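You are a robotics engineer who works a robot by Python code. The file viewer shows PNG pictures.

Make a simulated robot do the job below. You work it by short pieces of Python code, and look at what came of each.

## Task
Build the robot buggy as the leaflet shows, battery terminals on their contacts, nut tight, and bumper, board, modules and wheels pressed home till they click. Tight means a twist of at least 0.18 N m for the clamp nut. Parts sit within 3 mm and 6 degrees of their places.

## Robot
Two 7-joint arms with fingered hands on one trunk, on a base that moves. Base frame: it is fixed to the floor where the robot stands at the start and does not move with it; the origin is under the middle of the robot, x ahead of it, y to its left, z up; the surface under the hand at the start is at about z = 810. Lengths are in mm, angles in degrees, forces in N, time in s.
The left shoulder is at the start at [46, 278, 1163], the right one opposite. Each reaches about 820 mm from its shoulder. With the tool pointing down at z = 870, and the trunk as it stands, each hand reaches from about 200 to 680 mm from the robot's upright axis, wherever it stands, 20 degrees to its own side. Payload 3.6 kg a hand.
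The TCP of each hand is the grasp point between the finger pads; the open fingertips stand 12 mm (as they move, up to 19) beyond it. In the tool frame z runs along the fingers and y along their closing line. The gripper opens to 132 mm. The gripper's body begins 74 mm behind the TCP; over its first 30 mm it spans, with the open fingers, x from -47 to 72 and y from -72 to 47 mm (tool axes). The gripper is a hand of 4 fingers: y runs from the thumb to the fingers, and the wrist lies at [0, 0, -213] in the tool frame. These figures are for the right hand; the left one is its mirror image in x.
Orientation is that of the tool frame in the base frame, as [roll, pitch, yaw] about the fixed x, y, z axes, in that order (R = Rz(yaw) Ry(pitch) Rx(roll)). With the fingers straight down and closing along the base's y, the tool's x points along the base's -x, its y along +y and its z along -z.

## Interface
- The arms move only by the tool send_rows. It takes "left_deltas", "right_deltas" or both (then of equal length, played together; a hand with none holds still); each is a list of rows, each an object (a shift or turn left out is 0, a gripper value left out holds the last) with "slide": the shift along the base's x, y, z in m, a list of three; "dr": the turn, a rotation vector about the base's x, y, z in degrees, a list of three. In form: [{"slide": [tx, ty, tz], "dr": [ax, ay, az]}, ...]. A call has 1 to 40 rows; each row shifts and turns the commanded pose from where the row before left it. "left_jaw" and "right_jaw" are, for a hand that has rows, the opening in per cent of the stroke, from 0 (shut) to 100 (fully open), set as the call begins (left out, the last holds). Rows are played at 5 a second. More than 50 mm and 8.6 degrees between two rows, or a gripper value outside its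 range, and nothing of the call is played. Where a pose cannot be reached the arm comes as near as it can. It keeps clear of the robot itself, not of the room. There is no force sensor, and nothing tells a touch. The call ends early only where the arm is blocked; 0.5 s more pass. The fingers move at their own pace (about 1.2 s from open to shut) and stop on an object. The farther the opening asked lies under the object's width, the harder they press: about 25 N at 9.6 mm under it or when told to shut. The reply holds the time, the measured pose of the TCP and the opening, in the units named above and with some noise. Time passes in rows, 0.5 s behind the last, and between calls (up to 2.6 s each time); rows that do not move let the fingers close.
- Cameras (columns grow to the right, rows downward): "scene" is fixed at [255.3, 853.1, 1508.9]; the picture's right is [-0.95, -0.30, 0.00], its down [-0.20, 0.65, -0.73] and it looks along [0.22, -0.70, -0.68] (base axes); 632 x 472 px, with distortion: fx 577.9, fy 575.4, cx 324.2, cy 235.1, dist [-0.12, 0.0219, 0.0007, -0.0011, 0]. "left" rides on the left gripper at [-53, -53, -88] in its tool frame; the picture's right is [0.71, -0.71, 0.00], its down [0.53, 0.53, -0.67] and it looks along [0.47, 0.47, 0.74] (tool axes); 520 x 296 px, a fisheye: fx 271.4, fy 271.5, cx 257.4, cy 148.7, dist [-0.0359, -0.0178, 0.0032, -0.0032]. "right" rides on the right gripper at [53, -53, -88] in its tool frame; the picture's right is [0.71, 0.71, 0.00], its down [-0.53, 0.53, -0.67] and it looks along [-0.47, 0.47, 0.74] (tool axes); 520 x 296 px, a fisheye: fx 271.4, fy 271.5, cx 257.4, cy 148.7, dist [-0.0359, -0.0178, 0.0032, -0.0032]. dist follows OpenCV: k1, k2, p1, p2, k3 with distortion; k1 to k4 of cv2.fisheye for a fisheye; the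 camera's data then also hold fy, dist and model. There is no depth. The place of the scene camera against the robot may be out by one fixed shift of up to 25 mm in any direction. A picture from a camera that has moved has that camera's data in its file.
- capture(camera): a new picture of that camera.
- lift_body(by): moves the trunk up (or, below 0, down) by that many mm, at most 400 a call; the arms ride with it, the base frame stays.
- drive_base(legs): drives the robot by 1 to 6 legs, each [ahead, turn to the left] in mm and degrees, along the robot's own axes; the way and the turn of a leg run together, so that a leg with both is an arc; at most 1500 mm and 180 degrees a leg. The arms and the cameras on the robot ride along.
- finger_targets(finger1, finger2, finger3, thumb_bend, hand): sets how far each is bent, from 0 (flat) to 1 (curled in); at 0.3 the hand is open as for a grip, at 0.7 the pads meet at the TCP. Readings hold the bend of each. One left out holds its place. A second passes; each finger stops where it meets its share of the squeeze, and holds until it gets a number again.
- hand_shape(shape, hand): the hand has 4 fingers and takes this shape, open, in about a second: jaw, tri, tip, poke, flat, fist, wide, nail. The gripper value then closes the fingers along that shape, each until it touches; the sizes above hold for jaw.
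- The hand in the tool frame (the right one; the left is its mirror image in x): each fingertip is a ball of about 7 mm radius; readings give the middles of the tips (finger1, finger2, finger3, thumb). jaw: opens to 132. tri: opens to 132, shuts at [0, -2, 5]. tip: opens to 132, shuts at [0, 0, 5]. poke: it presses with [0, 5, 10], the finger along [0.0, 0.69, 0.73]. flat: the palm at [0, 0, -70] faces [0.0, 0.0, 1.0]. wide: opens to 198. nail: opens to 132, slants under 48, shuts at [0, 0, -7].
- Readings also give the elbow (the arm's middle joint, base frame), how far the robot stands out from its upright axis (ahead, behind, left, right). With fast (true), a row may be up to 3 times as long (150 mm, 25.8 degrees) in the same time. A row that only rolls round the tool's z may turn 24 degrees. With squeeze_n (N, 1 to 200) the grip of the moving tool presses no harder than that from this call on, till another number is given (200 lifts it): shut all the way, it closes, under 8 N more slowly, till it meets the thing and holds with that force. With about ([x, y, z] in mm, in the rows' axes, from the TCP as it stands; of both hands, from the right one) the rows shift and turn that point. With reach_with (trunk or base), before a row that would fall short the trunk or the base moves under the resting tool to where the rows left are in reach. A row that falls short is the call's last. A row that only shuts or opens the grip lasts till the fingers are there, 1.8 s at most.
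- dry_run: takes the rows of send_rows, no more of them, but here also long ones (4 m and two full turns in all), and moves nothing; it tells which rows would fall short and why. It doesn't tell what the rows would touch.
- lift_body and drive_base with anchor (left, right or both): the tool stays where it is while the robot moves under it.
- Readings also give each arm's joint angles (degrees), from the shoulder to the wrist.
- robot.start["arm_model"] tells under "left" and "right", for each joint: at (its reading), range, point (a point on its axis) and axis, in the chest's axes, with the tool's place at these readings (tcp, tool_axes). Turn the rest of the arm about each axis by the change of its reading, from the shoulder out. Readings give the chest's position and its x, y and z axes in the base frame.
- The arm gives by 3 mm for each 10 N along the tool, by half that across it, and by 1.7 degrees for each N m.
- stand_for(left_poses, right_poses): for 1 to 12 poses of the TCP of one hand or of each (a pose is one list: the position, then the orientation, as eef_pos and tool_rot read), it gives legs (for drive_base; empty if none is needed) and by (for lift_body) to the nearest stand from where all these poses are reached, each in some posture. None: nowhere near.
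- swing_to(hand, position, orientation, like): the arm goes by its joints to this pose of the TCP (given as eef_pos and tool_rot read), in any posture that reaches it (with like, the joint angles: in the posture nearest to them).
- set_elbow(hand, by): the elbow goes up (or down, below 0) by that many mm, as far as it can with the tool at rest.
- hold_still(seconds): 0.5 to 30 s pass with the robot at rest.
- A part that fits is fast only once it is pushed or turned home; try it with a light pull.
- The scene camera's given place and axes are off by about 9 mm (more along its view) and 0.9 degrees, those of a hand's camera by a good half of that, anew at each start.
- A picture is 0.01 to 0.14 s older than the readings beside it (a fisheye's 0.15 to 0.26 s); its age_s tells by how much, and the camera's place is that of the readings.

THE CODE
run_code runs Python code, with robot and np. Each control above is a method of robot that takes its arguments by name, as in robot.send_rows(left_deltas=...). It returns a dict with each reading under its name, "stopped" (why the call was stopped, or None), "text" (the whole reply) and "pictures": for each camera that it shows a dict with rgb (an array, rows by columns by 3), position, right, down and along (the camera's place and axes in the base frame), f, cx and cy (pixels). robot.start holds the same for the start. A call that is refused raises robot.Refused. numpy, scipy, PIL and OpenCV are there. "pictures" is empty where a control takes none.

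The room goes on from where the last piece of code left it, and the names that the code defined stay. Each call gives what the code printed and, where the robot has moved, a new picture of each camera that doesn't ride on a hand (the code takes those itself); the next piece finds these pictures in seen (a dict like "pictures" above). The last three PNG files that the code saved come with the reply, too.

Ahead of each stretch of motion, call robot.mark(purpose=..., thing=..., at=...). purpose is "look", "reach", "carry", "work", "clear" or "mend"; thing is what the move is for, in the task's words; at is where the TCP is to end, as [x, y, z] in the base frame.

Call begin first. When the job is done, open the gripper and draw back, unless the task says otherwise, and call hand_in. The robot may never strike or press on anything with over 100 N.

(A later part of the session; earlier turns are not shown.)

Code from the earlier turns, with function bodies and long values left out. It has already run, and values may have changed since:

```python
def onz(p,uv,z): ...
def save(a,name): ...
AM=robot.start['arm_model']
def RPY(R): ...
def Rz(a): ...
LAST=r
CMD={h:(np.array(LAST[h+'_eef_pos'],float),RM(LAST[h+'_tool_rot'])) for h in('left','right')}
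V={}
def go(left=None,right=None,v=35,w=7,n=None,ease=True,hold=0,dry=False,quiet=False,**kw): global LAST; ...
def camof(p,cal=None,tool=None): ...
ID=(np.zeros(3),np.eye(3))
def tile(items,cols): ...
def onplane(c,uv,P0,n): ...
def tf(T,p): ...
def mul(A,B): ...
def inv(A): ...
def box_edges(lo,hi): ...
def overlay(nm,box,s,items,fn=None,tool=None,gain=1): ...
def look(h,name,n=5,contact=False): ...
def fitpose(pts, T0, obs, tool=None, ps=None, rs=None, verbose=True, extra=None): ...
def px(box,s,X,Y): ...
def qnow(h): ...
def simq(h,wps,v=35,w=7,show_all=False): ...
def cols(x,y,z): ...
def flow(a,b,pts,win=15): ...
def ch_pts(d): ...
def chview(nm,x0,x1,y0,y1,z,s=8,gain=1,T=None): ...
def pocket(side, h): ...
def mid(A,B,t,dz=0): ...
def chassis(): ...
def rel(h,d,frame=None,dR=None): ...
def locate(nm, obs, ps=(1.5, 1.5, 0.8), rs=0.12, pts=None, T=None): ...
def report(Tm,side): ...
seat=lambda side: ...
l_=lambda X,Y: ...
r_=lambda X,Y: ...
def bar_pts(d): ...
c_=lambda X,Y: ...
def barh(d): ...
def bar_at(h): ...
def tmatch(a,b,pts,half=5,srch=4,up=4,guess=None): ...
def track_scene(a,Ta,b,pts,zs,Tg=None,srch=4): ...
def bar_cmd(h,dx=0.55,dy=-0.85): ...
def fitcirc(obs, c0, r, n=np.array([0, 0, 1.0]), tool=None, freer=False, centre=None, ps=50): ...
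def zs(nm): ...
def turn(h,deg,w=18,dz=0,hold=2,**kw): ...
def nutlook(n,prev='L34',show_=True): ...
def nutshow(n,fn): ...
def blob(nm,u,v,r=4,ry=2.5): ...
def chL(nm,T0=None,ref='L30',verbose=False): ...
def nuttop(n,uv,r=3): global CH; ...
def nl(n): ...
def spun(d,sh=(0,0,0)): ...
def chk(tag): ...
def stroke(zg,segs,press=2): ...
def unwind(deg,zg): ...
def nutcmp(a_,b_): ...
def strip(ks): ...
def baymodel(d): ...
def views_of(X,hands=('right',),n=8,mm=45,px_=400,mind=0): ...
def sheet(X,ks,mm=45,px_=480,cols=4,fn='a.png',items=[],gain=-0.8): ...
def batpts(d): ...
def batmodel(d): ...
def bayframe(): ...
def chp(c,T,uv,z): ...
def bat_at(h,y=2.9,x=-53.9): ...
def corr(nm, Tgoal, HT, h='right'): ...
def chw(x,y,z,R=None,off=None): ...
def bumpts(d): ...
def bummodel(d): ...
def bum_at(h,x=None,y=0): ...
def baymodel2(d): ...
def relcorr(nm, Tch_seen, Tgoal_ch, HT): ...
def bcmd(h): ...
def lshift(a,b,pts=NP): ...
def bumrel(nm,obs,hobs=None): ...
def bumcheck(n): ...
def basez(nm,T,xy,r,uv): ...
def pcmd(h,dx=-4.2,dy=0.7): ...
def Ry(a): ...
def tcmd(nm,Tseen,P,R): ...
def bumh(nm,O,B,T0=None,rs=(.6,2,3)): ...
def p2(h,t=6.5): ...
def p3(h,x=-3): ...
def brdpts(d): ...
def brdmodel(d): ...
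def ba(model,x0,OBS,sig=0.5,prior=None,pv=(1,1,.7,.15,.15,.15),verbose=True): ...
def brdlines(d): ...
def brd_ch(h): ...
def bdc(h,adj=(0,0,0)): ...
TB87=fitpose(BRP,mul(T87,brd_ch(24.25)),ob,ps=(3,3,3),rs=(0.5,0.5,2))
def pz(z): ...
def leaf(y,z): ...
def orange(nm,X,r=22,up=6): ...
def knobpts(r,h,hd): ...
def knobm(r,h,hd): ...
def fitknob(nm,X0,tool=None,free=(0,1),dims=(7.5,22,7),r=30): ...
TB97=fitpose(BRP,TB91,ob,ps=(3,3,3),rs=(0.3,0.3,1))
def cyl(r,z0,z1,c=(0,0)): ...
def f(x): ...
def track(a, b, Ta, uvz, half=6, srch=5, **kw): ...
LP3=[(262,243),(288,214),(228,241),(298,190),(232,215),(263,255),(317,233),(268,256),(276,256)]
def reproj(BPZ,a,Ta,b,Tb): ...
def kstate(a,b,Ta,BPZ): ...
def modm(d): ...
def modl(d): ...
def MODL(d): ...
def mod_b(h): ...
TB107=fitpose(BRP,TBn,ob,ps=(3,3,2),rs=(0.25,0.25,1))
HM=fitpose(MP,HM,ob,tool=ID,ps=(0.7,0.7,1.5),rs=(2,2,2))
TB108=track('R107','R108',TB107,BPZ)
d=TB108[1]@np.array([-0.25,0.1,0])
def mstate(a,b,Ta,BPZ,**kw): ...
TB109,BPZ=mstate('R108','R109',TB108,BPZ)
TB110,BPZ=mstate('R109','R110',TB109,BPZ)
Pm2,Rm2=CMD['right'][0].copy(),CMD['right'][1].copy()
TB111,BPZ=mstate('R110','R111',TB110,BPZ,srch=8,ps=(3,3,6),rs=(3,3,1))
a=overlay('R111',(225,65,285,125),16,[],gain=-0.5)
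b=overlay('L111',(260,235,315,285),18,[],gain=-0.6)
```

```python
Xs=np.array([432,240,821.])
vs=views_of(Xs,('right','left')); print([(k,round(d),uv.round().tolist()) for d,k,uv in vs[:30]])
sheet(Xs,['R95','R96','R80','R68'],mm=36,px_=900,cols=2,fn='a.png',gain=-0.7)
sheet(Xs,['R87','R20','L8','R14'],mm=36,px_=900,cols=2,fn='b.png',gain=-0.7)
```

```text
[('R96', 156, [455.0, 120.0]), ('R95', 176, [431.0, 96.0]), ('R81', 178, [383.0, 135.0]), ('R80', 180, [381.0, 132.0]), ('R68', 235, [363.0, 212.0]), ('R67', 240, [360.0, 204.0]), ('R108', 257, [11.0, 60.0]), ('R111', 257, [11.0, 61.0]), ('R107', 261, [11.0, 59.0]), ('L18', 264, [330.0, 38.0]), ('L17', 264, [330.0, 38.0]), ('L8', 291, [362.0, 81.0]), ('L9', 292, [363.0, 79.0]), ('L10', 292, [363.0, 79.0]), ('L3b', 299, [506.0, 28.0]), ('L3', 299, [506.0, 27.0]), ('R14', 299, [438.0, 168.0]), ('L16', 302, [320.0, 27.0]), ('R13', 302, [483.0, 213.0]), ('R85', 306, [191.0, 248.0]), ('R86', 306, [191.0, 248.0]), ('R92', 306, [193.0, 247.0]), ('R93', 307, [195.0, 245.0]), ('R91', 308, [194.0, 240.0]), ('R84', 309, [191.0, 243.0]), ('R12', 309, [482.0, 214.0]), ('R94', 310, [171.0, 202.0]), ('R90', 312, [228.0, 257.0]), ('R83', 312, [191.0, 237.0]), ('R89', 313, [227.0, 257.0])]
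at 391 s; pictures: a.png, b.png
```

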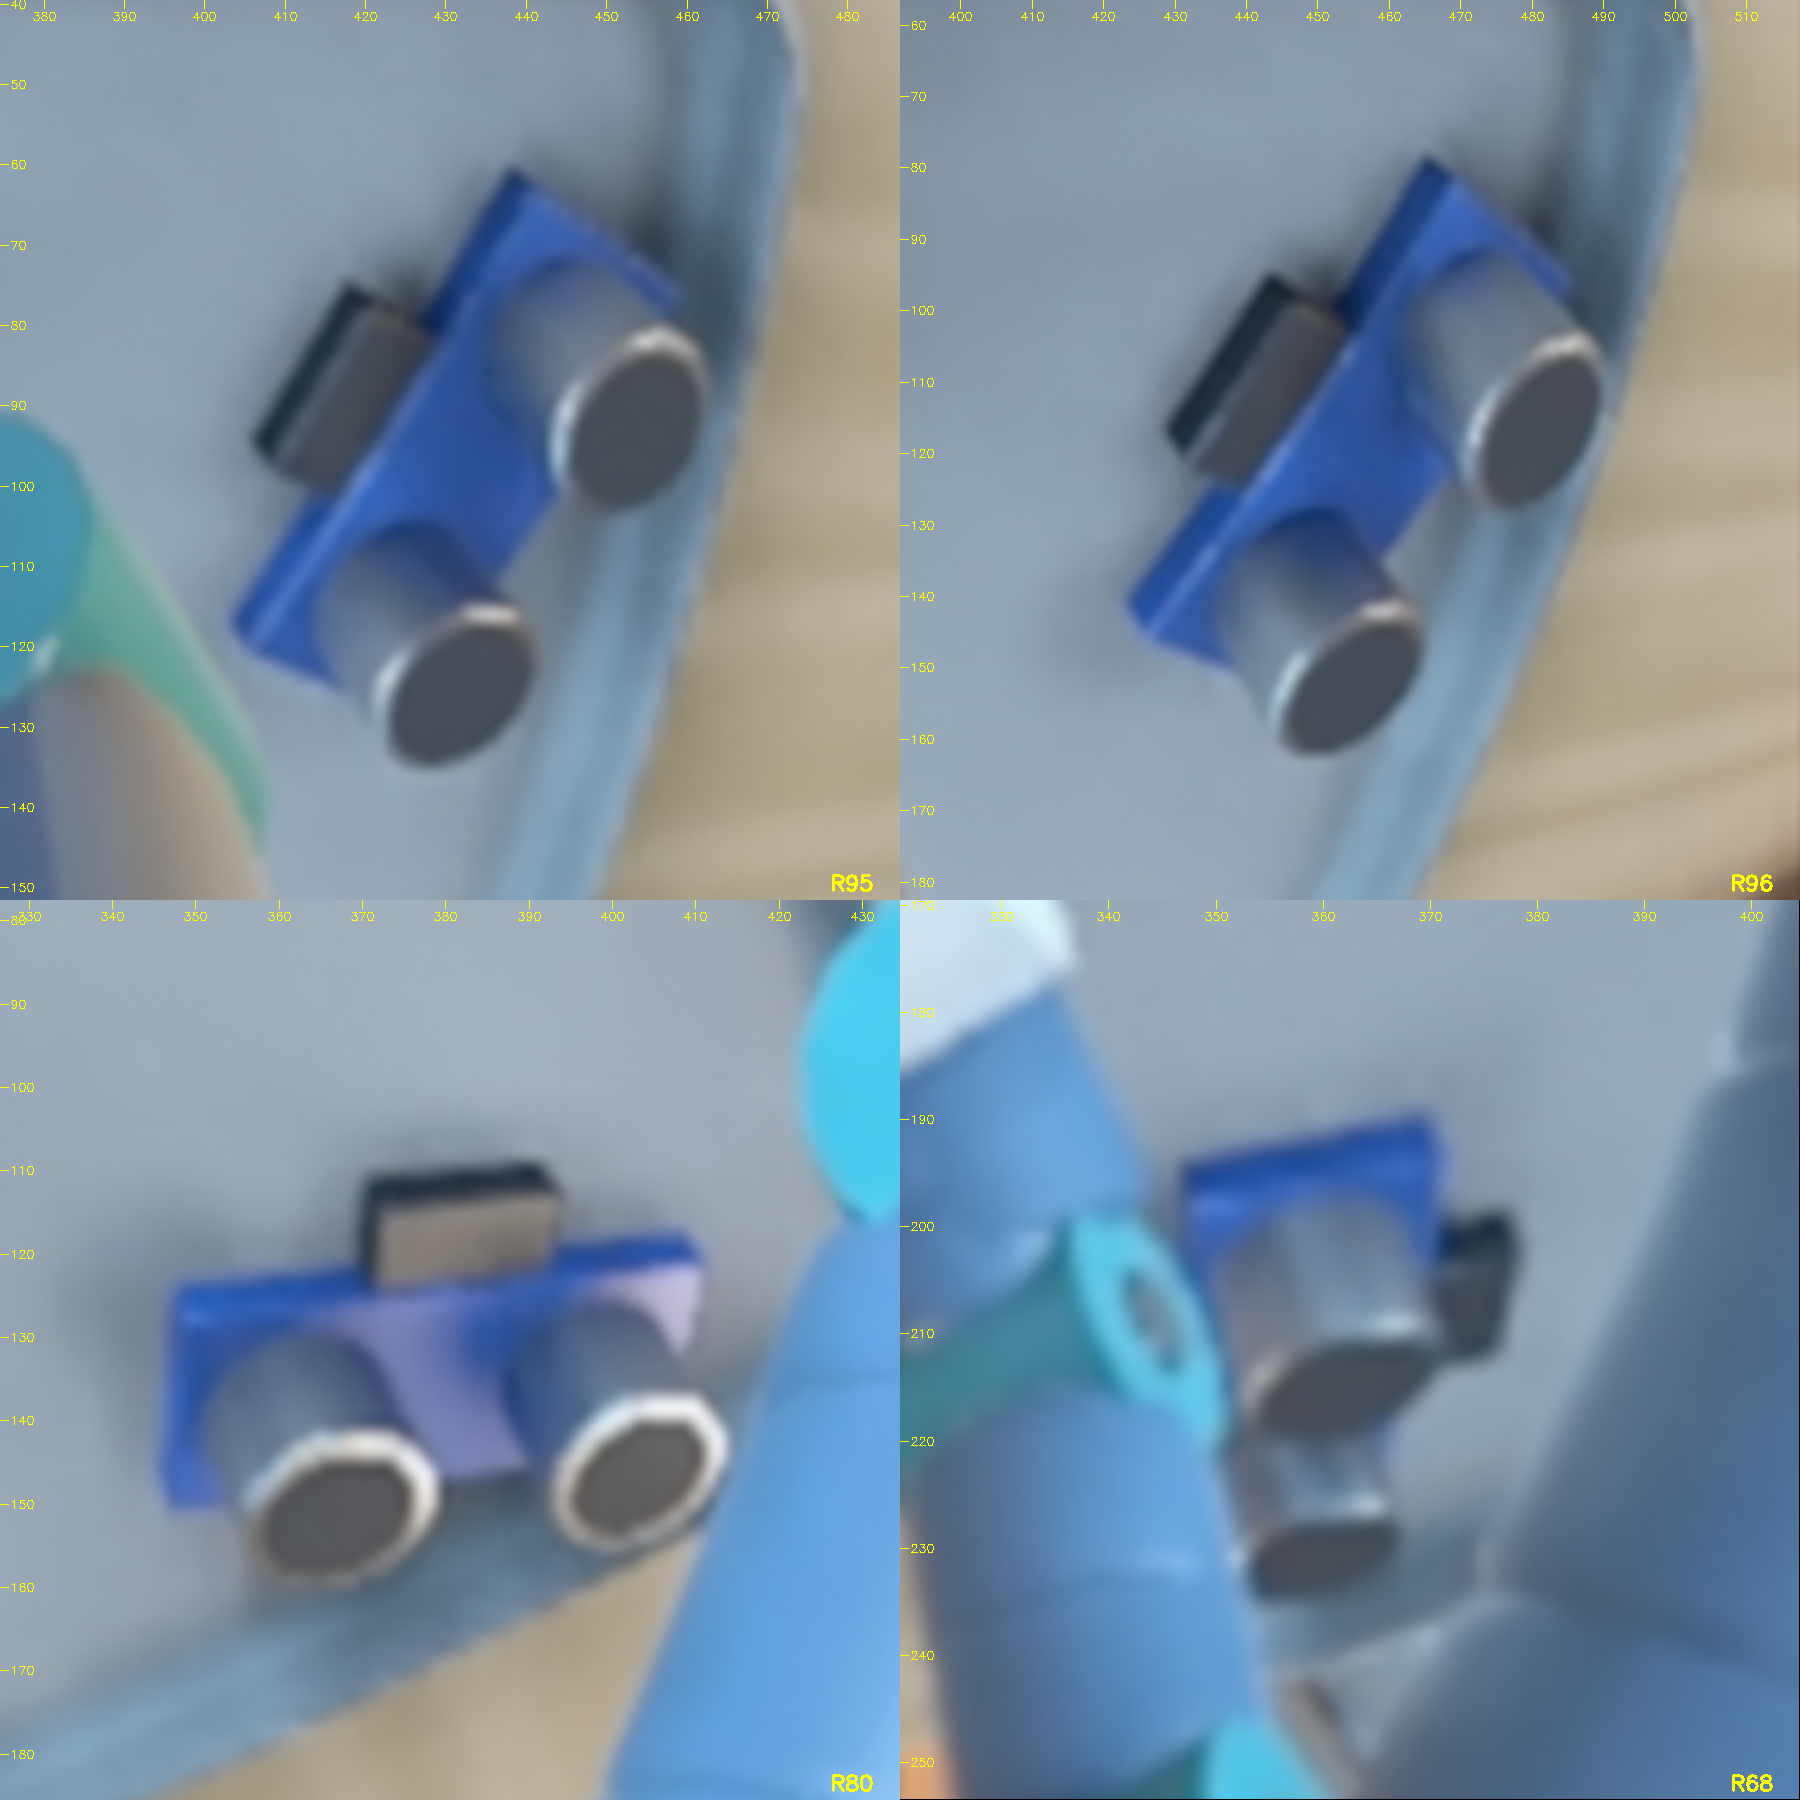

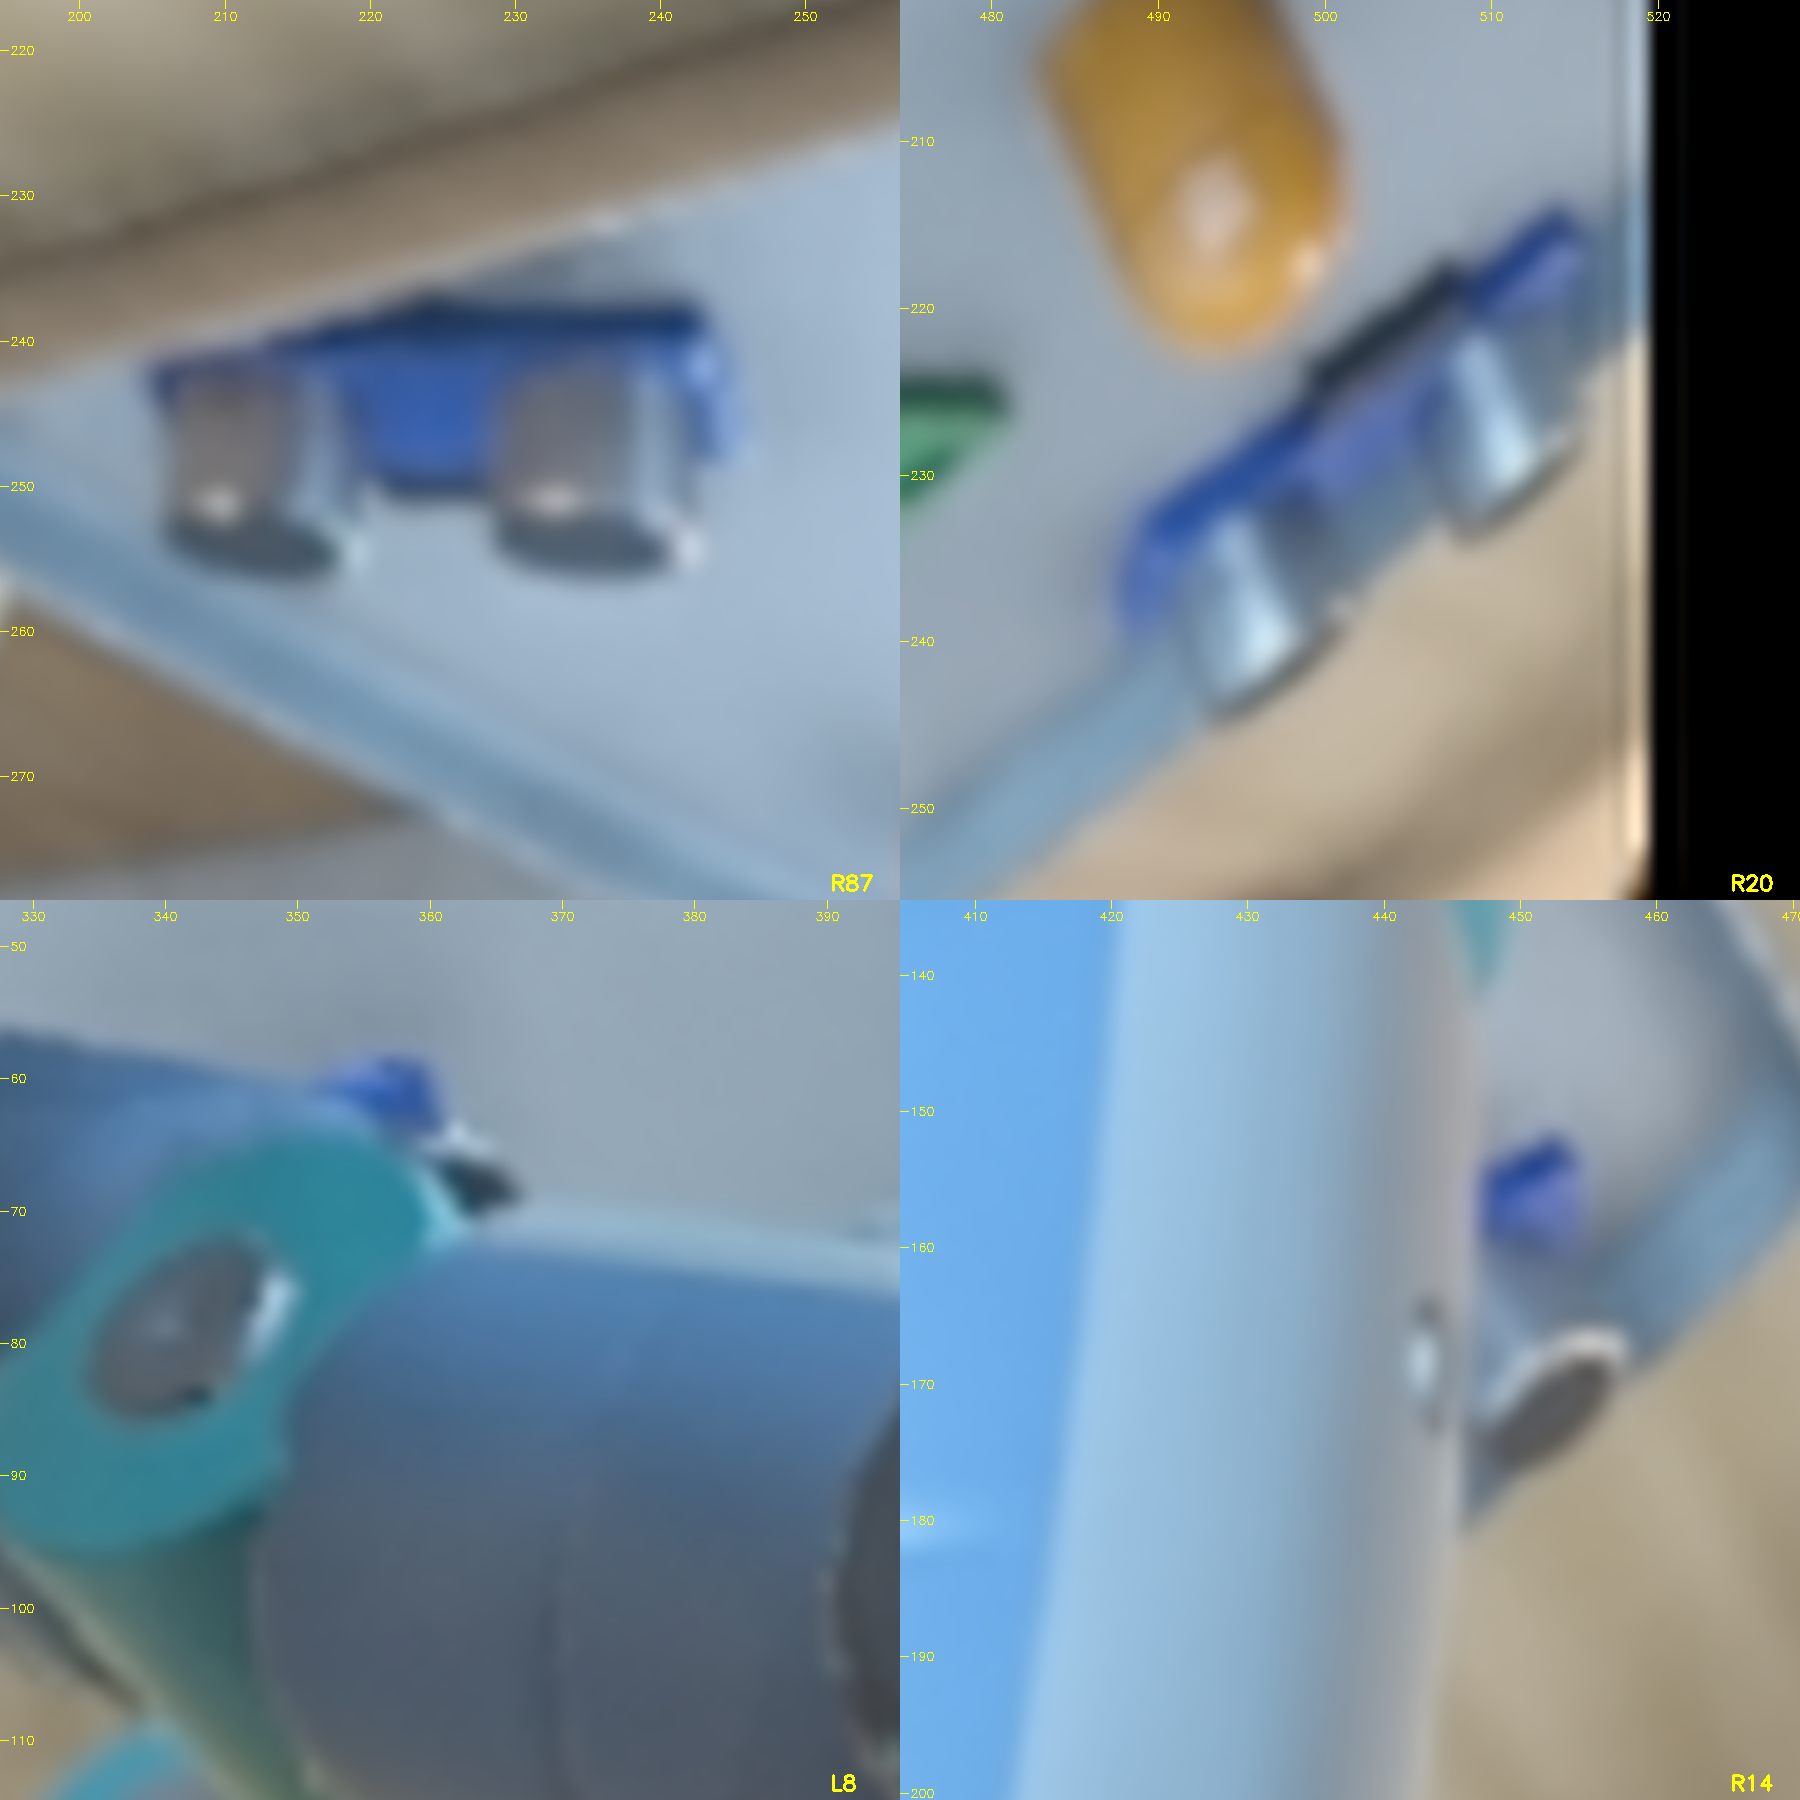

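```python
def senp(d):
    P={}
    for n,sy in(('L',1),('R',-1)):
        for f,sx in(('f',1),('b',-1)):
            P['B'+f+n]=np.array([sx*d['t']/2,sy*d['a'],0]); P['T'+f+n]=np.array([sx*d['t']/2,sy*d['a'],d['h']]); P['P'+f+n]=np.array([d['px']+sx*d['pt']/2,sy*d['pb'],-d['pl']])
        P['E'+n]=np.array([d['ex'],sy*d['ey'],d['ez']])
    return P
LIE=np.array([[0,1,0],[0,0,1],[1,0,0.]])
def senT(d): return (np.array([d['x'],d['y'],d['z']]),Rz(d['yaw'])@LIE)
def senm(d): T=senT(d); return {k:tf(T,p) for k,p in senp(d).items()}
OS={'R95':{'BbR':(438.3,60.3),'BbL':(403.5,117),'BfL':(406.3,121),'TfR':(459.5,76.5),'PbR':(418,74.7),'PbL':(406,94.2),'PfR':(421.5,78,1),'PfL':(409.3,98,1),'ER':(453.4,92.3),'EL':(431.8,125)},
'R96':{'BbR':(465.3,78.2),'BbL':(423.3,141),'BfL':(426.5,146),'TfR':(485.5,96.5),'PbR':(443.3,94.8),'PbL':(428.7,117),'ER':(480.7,116),'EL':(454.5,151.8)},
'R80':{'BbL':(347.5,123.3),'BfL':(348,127.8),'BbR':(409,117),'BfR':(411.3,121.2),'TfL':(346.5,151),'PbL':(370.3,110.5),'PbR':(392,108.8),'PfL':(372,114.5),'PfR':(394.3,112.5),'EL':(367.5,150.7),'ER':(403.3,146.5)},
'R68':{'TbL':(346.5,194),'BbL':(370,189.3),'BfL':(371.7,193.5,1),'PbL':(377.3,198.7),'EL':(362,215.3),'ER':(359.8,231)},
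'R87':{'TbR':(242.8,237.3),'ER':(235.5,254.3),'EL':(212.7,254)}}
SD=ba(senm,dict(x=432,y=232,z=816,yaw=-25,t=4,a=22,h=20,px=0,pt=4,pb=8,pl=9,ex=14,ey=13,ez=10),OS)
SP_=senp(SD); TS=senT(SD)
def senl(d,r=7.7):
    th=np.linspace(0,2*np.pi,33)
    return box_edges([-d['t']/2,-d['a'],0],[d['t']/2,d['a'],d['h']])+box_edges([d['px']-d['pt']/2,-d['pb'],-d['pl']],[d['px']+d['pt']/2,d['pb'],0])+[np.c_[0*th+x,s*d['ey']+r*np.cos(th),d['ez']+r*np.sin(th)] for s in(1,-1) for x in(d['t']/2,d['ex'])]
SL=senl(SD); print({k:tf(TS,p).round(1).tolist() for k,p in SP_.items()})
sheet(Xs,['R95','R80'],mm=36,px_=900,cols=2,fn='a.png',gain=-0.7,items=[(TS,SL)])
print('rim',[onz(camof(V['R95']),np.array(uv),823).round(1).tolist() for uv in[(473,55),(467,92),(457,125),(449,148)]],[onz(camof(V['R80']),np.array(uv),823).round(1).tolist() for uv in[(350,183),(380,169),(408,155)]])
save(tile([chview('R87',8,34,-18,18,6.2,s=25,gain=0.45,T=TB87),chview('R97',8,34,-18,18,6.2,s=25,gain=0.45,T=TB97)],2),'b.png')
```

```text
x=430.42±0.68 y=234.11±0.82 z=818.02±0.81 yaw=-26.33±0.26 t=4.36±0.26 a=22.50±0.17 h=19.74±0.32 px=0.17±0.32 pt=4.24±0.36 pb=7.61±0.13 pl=8.53±0.29 ex=14.14±0.26 ey=12.71±0.16 ez=9.58±0.30
R95 [ 0.5  -0.58 -0.06 -0.03  0.   -0.05] {}
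R96 [ 0.94 -0.45  0.38  0.02 -0.02 -0.06] {}
R80 [ 0.58  0.26 -0.57 -0.04 -0.08  0.01] {'BfL': [0.8, 0.1]}
R68 [-0.33 -0.86  0.14 -0.04  0.04  0.04] {}
R87 [-18.56   6.46   0.07   0.08   0.12  -0.69] {'TbR': [-17.7, 0.2], 'ER': [-1.0, -0.0], 'EL': [44.9, -0.2]}
{'BfL': [450.6, 224.1, 820.2], 'TfL': [459.3, 241.8, 820.2], 'PfL': [433.5, 223.1, 820.3], 'BbL': [450.6, 224.1, 815.8], 'TbL': [459.3, 241.8, 815.8], 'PbL': [433.5, 223.1, 816.1], 'EL': [446.1, 237.1, 832.2], 'BfR': [410.3, 244.1, 820.2], 'TfR': [419.0, 261.8, 820.2], 'PfR': [419.8, 229.8, 820.3], 'BbR': [410.3, 244.1, 815.8], 'TbR': [419.0, 261.8, 815.8], 'PbR': [419.8, 229.8, 816.1], 'ER': [423.3, 248.3, 832.2]}
rim [[401.5, 269.2, 823.0], [428.7, 270.9, 823.0], [456.0, 270.3, 823.0], [477.9, 270.3, 823.0]] [[468.5, 271.4, 823.0], [443.5, 271.5, 823.0], [419.7, 271.5, 823.0]]
at 391 s; pictures: a.png, b.png
```

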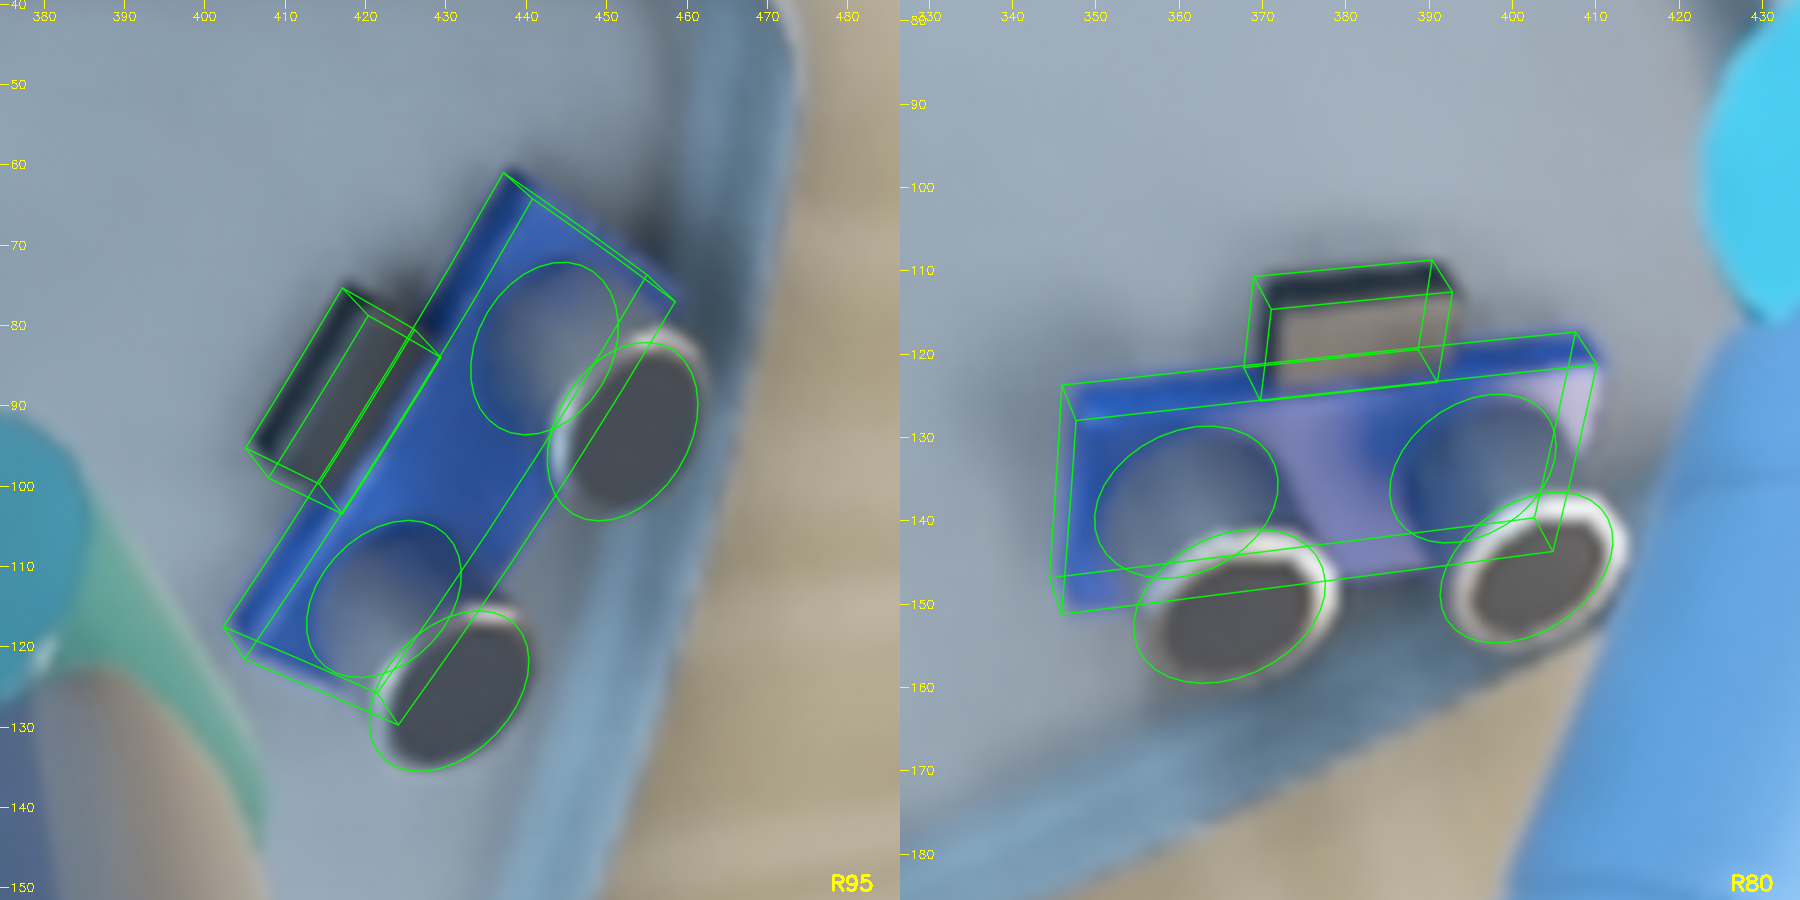

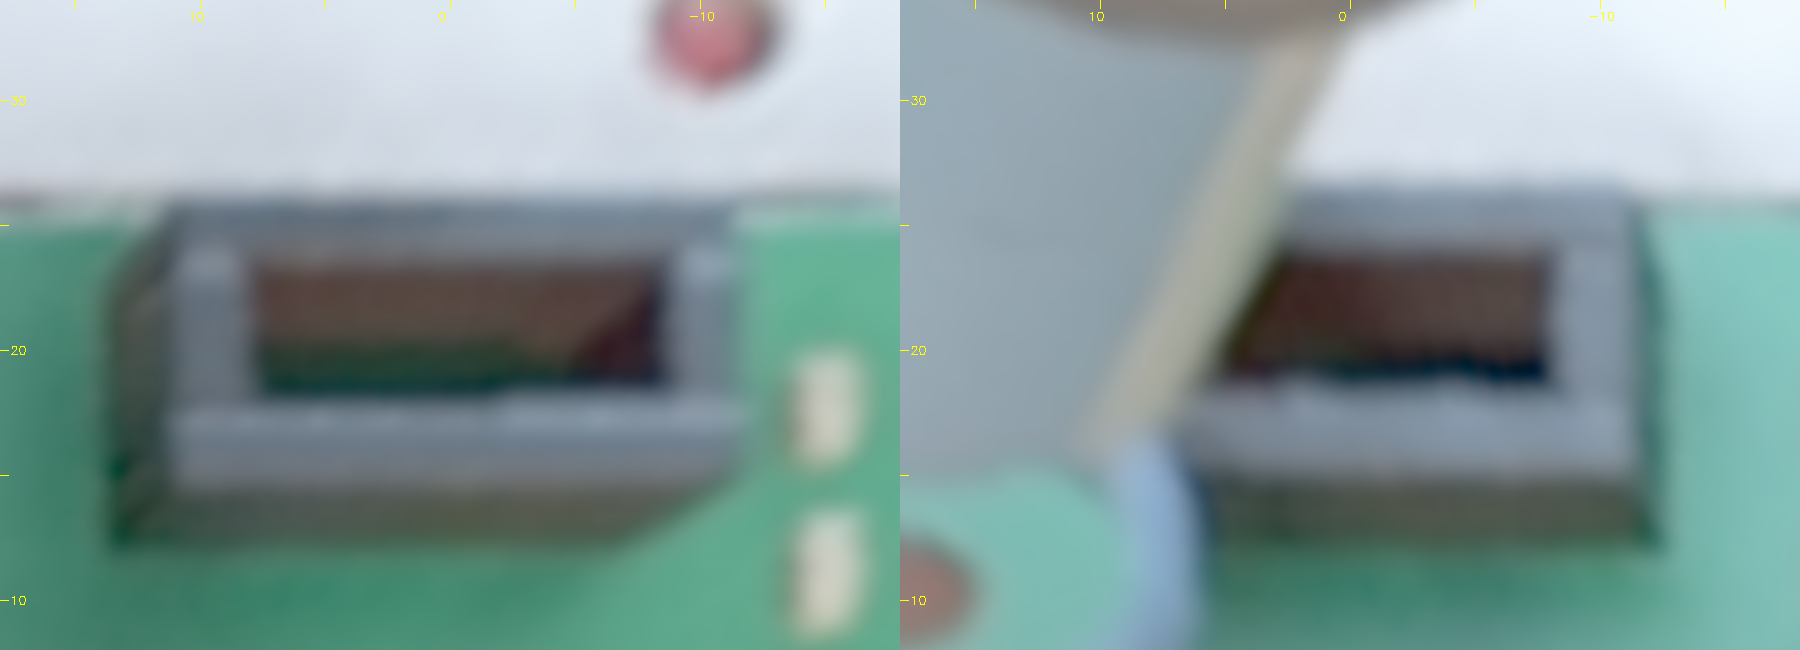

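```python
OS['R87']={'TbL':(242.8,237.3),'EL':(235.5,254.3),'ER':(212.7,254)}
SD=ba(senm,SD,OS,prior={'z':(816.2,0.5)}); SP_=senp(SD); TS=senT(SD); SL=senl(SD)
FJ=[]
for k,b,dip,pip in [('R91',0.07,(440,19.5),(433,92)),('R86',0.28,(405,29),(420.5,93.5)),('R87',0.40,(377,41),(399,97.5)),('R89',0.53,(341,66),(391,100)),('R95',0.62,(310,86),(360,112)),('R96',0.67,(288,102),(333.5,126))]:
    c=camof(V[k],tool=ID); D=onplane(c,np.array(dip,float),np.array([0,-8.5,0]),np.array([0,1.,0])); Pp=onplane(c,np.array(pip,float),np.array([0,-10,0]),np.array([0,1.,0])); t=V[k]['tips'][0]
    print(k,b,'tip',t[[0,2]],'dip',D[[0,2]].round(1),'pip',Pp[[0,2]].round(1),np.linalg.norm((t-D)[[0,2]]).round(1),np.linalg.norm((Pp-D)[[0,2]]).round(1))
    FJ.append([b,t[0],t[2],D[0],D[2],Pp[0],Pp[2]])
FJ=np.array(FJ)
print({h:[j['range'] for j in robot.start['arm_model'][h]['joints']] if 'joints' in robot.start['arm_model'][h] else robot.start['arm_model'][h].keys() for h in ('left','right')})
```

```text
x=429.77±0.60 y=235.43±0.63 z=816.70±0.46 yaw=-26.26±0.26 t=4.34±0.26 a=22.73±0.14 h=19.95±0.31 px=0.16±0.33 pt=4.27±0.37 pb=7.69±0.12 pl=8.59±0.29 ex=14.20±0.25 ey=12.94±0.14 ez=9.76±0.30
R95 [-0.69 -0.19 -0.14 -0.02  0.06  0.01] {}
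R96 [-0.32 -0.1   0.14  0.02  0.03 -0.  ] {}
R80 [ 0.15  0.28 -0.52 -0.03 -0.06  0.03] {'BfL': [0.8, 0.1]}
R68 [ 0.26 -0.04 -0.13 -0.02 -0.03 -0.02] {}
R87 [ 0.58  0.05 -0.22  0.04 -0.06  0.04] {}
R91 0.07 tip [94.5 -6.5] dip [ 79.5 -25.2] pip [ 61.6 -46.6] 24.0 27.8
R86 0.28 tip [75.   4.3] dip [ 69.8 -18.5] pip [ 59.3 -44.8] 23.4 28.2
R87 0.4 tip [54.4 10.8] dip [ 60.7 -14.6] pip [ 54.9 -41.9] 26.1 27.9
R89 0.53 tip [34.8  5.3] dip [ 46.9 -13.6] pip [ 53.1 -41.1] 22.4 28.2
R95 0.62 tip [21.2  4.6] dip [ 35.  -11.7] pip [ 45.6 -38.3] 21.3 28.6
R96 0.67 tip [11.2  5.8] dip [ 25.7 -11.1] pip [ 38.3 -36.9] 22.3 28.7
{'left': dict_keys(['at', 'range', 'point', 'axis', 'slides', 'tcp', 'tool_axes']), 'right': dict_keys(['at', 'range', 'point', 'axis', 'slides', 'tcp', 'tool_axes'])}
at 391 s; pictures: none, as the robot has not moved
```

```python
FT=np.array([[0.07,94.5,-7,80,-25,62,-46.5],[0.3,73,5,69,-18,59,-44.5],[0.4,56,6,60,-16,56,-42],[0.53,34.8,5.3,47,-13.6,53,-41],[0.62,21,5,35,-11.7,45.6,-38.3],[0.67,11.2,5,25.7,-11.1,38.3,-37],[0.71,5.5,4,21,-11.5,35,-36.5]])
def seg(a,b,r0,r1,n=7): return np.c_[np.linspace(a,b,n),np.linspace(r0,r1,n)]
def handsph(h,radii):
    # spheres (x,y,z,r) in the tool frame; radii: finger1,finger2,finger3,thumb
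    sx=1 if h=='right' else -1; out={}
    for nm,r,u in zip(['f1','f2','f3','th'],radii,[(sx,0),(0,1),(-sx,0),(0,-1)]):
        v=[np.interp(-r,-FT[:,1],FT[:,j]) for j in range(1,7)]; P=lambda r_,z:np.array([u[0]*r_,u[1]*r_,z])
        out[nm]=np.r_[seg(P(v[0],v[1]),P(v[2],v[3]),7.3,9),seg(P(v[2],v[3]),P(v[4],v[5]),9.5,11),seg(P(v[4],v[5]),P(27,-76),11.5,12)]
    th=np.linspace(0,2*np.pi,16,endpoint=False)
    out['palm']=np.r_[np.c_[35*np.cos(th),35*np.sin(th),0*th-84,0*th+12],np.c_[20*np.cos(th),20*np.sin(th),0*th-82,0*th+12],seg([0,0,-115],[0,0,-215],44,55)]
    out['cam']=np.r_[seg([sx*58,-58,-97],[sx*30,-30,-135],23,14),[[sx*66,-66,-110,14]]]
    return out
def place(S,T): return {k:np.c_[tf(T,v[:,:3]),v[:,3]] for k,v in S.items()}
def gap(A,B,n=4):
    o=[]
    for a in A:
        for b in B: o.append((round(float((np.linalg.norm(A[a][:,None,:3]-B[b][None,:,:3],axis=2)-A[a][:,None,3]-B[b][None,:,3]).min()),1),a,b))
    return sorted(o)[:n]
def toolR(z,y): z=np.array(z,float); z/=np.linalg.norm(z); y=np.array(y,float); y-=z*(y@z); y/=np.linalg.norm(y); return np.c_[np.cross(y,z),y,z]
def Rgrip(al): a=np.radians(al); return (np.array([14.6,SD['ey'],SD['ez']]),toolR([-1,0,0],[0,np.sin(a),np.cos(a)]))
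def Lgrip(tilt=0,y=0,z=17.8): t=np.radians(tilt); zz=np.array([np.sin(t),0,-np.cos(t)]); return (np.array([0,y,z])-5*zz,toolR(zz,[1,0,0]))
for al in (30,40,45,50,60):
  for r1 in (95,76,55,45):
    print(al,r1,[ (rl,gap(place(handsph('right',[r1,12,76,12]),Rgrip(al)),place(handsph('left',[rs,rl,rs,rl]),Lgrip()),2)) for rl,rs in((14,95),(7,76))])
print(AM['right']['range'],AM['left']['range'])
```

```text
30 95 [(14, [(4.2, 'f1', 'f1'), (5.0, 'f2', 'f2')]), (7, [(4.1, 'f2', 'f2'), (4.5, 'f1', 'f1')])]
30 76 [(14, [(5.0, 'f2', 'f2'), (5.6, 'th', 'f2')]), (7, [(0.4, 'f1', 'f1'), (4.1, 'f2', 'f2')])]
30 55 [(14, [(5.0, 'f2', 'f2'), (5.6, 'th', 'f2')]), (7, [(4.1, 'f2', 'f2'), (6.0, 'th', 'f2')])]
30 45 [(14, [(5.0, 'f2', 'f2'), (5.6, 'th', 'f2')]), (7, [(4.1, 'f2', 'f2'), (6.0, 'th', 'f2')])]
40 95 [(14, [(3.0, 'f1', 'f1'), (3.9, 'th', 'f2')]), (7, [(3.0, 'f1', 'f1'), (4.3, 'th', 'f2')])]
40 76 [(14, [(3.2, 'f1', 'f1'), (3.9, 'th', 'f2')]), (7, [(1.2, 'f1', 'f1'), (4.3, 'th', 'f2')])]
40 55 [(14, [(3.9, 'th', 'f2'), (6.6, 'f2', 'f2')]), (7, [(4.3, 'th', 'f2'), (5.9, 'f2', 'f2')])]
40 45 [(14, [(3.9, 'th', 'f2'), (6.6, 'f2', 'f2')]), (7, [(4.3, 'th', 'f2'), (5.9, 'f2', 'f2')])]
45 95 [(14, [(3.0, 'f1', 'f1'), (3.1, 'th', 'f2')]), (7, [(3.0, 'f1', 'f1'), (3.4, 'th', 'f2')])]
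45 76 [(14, [(2.5, 'f1', 'f1'), (3.1, 'th', 'f2')]), (7, [(0.8, 'f1', 'f1'), (3.4, 'th', 'f2')])]
45 55 [(14, [(3.1, 'th', 'f2'), (7.3, 'f2', 'f2')]), (7, [(3.4, 'th', 'f2'), (6.7, 'f2', 'f2')])]
45 45 [(14, [(3.1, 'th', 'f2'), (4.8, 'f1', 'f2')]), (7, [(3.4, 'th', 'f2'), (4.9, 'f1', 'f2')])]
50 95 [(14, [(2.2, 'th', 'f2'), (2.9, 'f1', 'f1')]), (7, [(2.5, 'th', 'f2'), (3.0, 'f1', 'f1')])]
50 76 [(14, [(2.2, 'th', 'f2'), (2.4, 'f1', 'f1')]), (7, [(0.7, 'f1', 'f1'), (2.5, 'th', 'f2')])]
50 55 [(14, [(2.2, 'th', 'f2'), (3.3, 'f1', 'f2')]), (7, [(2.5, 'th', 'f2'), (3.7, 'f1', 'f2')])]
50 45 [(14, [(1.1, 'f1', 'f2'), (2.2, 'th', 'f2')]), (7, [(1.3, 'f1', 'f2'), (2.5, 'th', 'f2')])]
60 95 [(14, [(-1.9, 'f1', 'palm'), (0.3, 'th', 'f2')]), (7, [(-1.9, 'f1', 'palm'), (0.6, 'th', 'f2')])]
60 76 [(14, [(-0.7, 'f1', 'f2'), (0.3, 'th', 'f2')]), (7, [(0.4, 'f1', 'f2'), (0.6, 'th', 'f2')])]
60 55 [(14, [(-5.6, 'f1', 'f2'), (0.3, 'th', 'f2')]), (7, [(-5.0, 'f1', 'f2'), (0.6, 'th', 'f2')])]
60 45 [(14, [(-7.1, 'f1', 'f2'), (0.3, 'th', 'f2')]), (7, [(-7.1, 'f1', 'f2'), (0.6, 'th', 'f2')])]
[[-66.0, 170.0], [-23.0, 147.0], [-147.0, 147.0], [2.0, 144.0], [-164.0, 164.0], [-115.0, 115.0], [-172.0, 172.0]] [[-66.0, 170.0], [-23.0, 147.0], [-147.0, 147.0], [2.0, 144.0], [-164.0, 164.0], [-115.0, 115.0], [-172.0, 172.0]]
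at 391 s; pictures: none, as the robot has not moved
```

```python
def Lgrip2(y,z,tilt=0,roll=0):
    t=np.radians(tilt); zz=np.array([np.sin(t),np.sin(np.radians(roll)),-np.cos(t)]); zz/=np.linalg.norm(zz); return (np.array([6,y,z])-5*zz,toolR(zz,[1,0,0]))
for al in (0,10,20,30):
  for y in (-9,-11,-13):
   for r1 in (95,76,50):
    print(al,y,r1,[gap(place(handsph('right',[r1,12,r1 if r1>60 else 76,12]),Rgrip(al)),place(handsph('left',[rs,rl,rs,rl]),Lgrip2(y,11.5)),2) for rl,rs in((20,95),(12,76))])
```

```text
0 -9 95 [[(-0.2, 'f2', 'f2'), (15.2, 'f1', 'f1')], [(0.5, 'f2', 'f2'), (1.7, 'f1', 'f1')]]
0 -9 76 [[(-0.2, 'f2', 'f2'), (0.5, 'f3', 'f3')], [(0.5, 'f2', 'f2'), (7.9, 'f1', 'f1')]]
0 -9 50 [[(-0.2, 'f2', 'f2'), (0.5, 'f3', 'f3')], [(0.5, 'f2', 'f2'), (8.2, 'f3', 'f3')]]
0 -11 95 [[(1.7, 'f2', 'f2'), (16.4, 'f1', 'f1')], [(2.3, 'f1', 'f1'), (2.4, 'f2', 'f2')]]
0 -11 76 [[(1.1, 'f3', 'f3'), (1.7, 'f2', 'f2')], [(2.4, 'f2', 'f2'), (9.8, 'f1', 'f1')]]
0 -11 50 [[(1.1, 'f3', 'f3'), (1.7, 'f2', 'f2')], [(2.4, 'f2', 'f2'), (10.1, 'f3', 'f3')]]
0 -13 95 [[(3.6, 'f2', 'f2'), (17.7, 'f1', 'f1')], [(3.0, 'f1', 'f1'), (4.3, 'f2', 'f2')]]
0 -13 76 [[(1.9, 'f3', 'f3'), (3.6, 'f2', 'f2')], [(4.3, 'f2', 'f2'), (11.7, 'f1', 'f1')]]
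0 -13 50 [[(1.9, 'f3', 'f3'), (3.6, 'f2', 'f2')], [(4.3, 'f2', 'f2'), (10.9, 'f1', 'f2')]]
10 -9 95 [[(6.5, 'f2', 'f2'), (6.8, 'f1', 'f1')], [(0.0, 'f1', 'f1'), (7.0, 'f2', 'f2')]]
10 -9 76 [[(6.5, 'f2', 'f2'), (12.9, 'f3', 'f3')], [(5.1, 'f1', 'f1'), (7.0, 'f2', 'f2')]]
10 -9 50 [[(6.5, 'f2', 'f2'), (12.9, 'f3', 'f3')], [(7.0, 'f2', 'f2'), (10.9, 'th', 'f2')]]
10 -11 95 [[(7.6, 'f1', 'f1'), (8.4, 'f2', 'f2')], [(0.3, 'f1', 'f1'), (8.9, 'f2', 'f2')]]
10 -11 76 [[(8.4, 'f2', 'f2'), (13.2, 'f3', 'f3')], [(6.9, 'f1', 'f1'), (8.9, 'f2', 'f2')]]
10 -11 50 [[(8.4, 'f2', 'f2'), (12.5, 'f1', 'f2')], [(8.9, 'f2', 'f2'), (12.4, 'th', 'f2')]]
10 -13 95 [[(8.6, 'f1', 'f1'), (10.4, 'f2', 'f2')], [(0.8, 'f1', 'f1'), (10.9, 'f2', 'f2')]]
10 -13 76 [[(10.4, 'f2', 'f2'), (13.6, 'f3', 'f3')], [(8.7, 'f1', 'f1'), (10.9, 'f2', 'f2')]]
10 -13 50 [[(10.4, 'f2', 'f2'), (10.6, 'f1', 'f2')], [(10.7, 'f1', 'f2'), (10.9, 'f2', 'f2')]]
20 -9 95 [[(1.1, 'f1', 'f1'), (11.0, 'th', 'f2')], [(-1.6, 'f1', 'f1'), (8.7, 'th', 'f2')]]
20 -9 76 [[(10.0, 'f1', 'f1'), (11.0, 'th', 'f2')], [(2.7, 'f1', 'f1'), (8.7, 'th', 'f2')]]
20 -9 50 [[(10.7, 'f1', 'f2'), (11.0, 'th', 'f2')], [(8.7, 'th', 'f2'), (11.3, 'f1', 'f2')]]
20 -11 95 [[(1.9, 'f1', 'f1'), (12.2, 'th', 'f2')], [(-1.4, 'f1', 'f1'), (10.2, 'th', 'f2')]]
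20 -11 76 [[(11.4, 'f1', 'f1'), (12.2, 'th', 'f2')], [(4.4, 'f1', 'f1'), (10.2, 'th', 'f2')]]
20 -11 50 [[(8.7, 'f1', 'f2'), (12.2, 'th', 'f2')], [(9.3, 'f1', 'f2'), (10.2, 'th', 'f2')]]
20 -13 95 [[(2.8, 'f1', 'f1'), (13.5, 'th', 'f2')], [(-1.1, 'f1', 'f1'), (11.7, 'th', 'f2')]]
20 -13 76 [[(12.0, 'f1', 'f2'), (12.8, 'f1', 'f1')], [(6.2, 'f1', 'f1'), (11.7, 'th', 'f2')]]
20 -13 50 [[(6.7, 'f1', 'f2'), (13.5, 'th', 'f2')], [(7.4, 'f1', 'f2'), (11.7, 'th', 'f2')]]
30 -9 95 [[(-2.0, 'f1', 'f1'), (8.2, 'th', 'f2')], [(-2.6, 'f1', 'f1'), (6.2, 'th', 'f2')]]
30 -9 76 [[(5.3, 'f1', 'f1'), (8.2, 'th', 'f2')], [(2.3, 'f1', 'f1'), (6.2, 'th', 'f2')]]
30 -9 50 [[(5.8, 'f1', 'f2'), (8.2, 'th', 'f2')], [(6.2, 'th', 'f2'), (6.4, 'f1', 'f2')]]
30 -11 95 [[(-1.6, 'f1', 'f1'), (9.2, 'th', 'f2')], [(-2.6, 'f1', 'f1'), (7.6, 'th', 'f2')]]
30 -11 76 [[(6.4, 'f1', 'f1'), (8.0, 'f1', 'f2')], [(4.0, 'f1', 'f1'), (7.6, 'th', 'f2')]]
30 -11 50 [[(3.8, 'f1', 'f2'), (9.2, 'th', 'f2')], [(4.4, 'f1', 'f2'), (7.6, 'th', 'f2')]]
30 -13 95 [[(-1.0, 'f1', 'f1'), (8.4, 'f1', 'f2')], [(-2.2, 'f1', 'f1'), (9.0, 'th', 'f2')]]
30 -13 76 [[(6.5, 'f1', 'f2'), (7.6, 'f1', 'f1')], [(5.2, 'f1', 'f1'), (9.0, 'th', 'f2')]]
30 -13 50 [[(1.8, 'f1', 'f2'), (10.3, 'th', 'f2')], [(2.4, 'f1', 'f2'), (9.0, 'th', 'f2')]]
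at 391 s; pictures: none, as the robot has not moved
```

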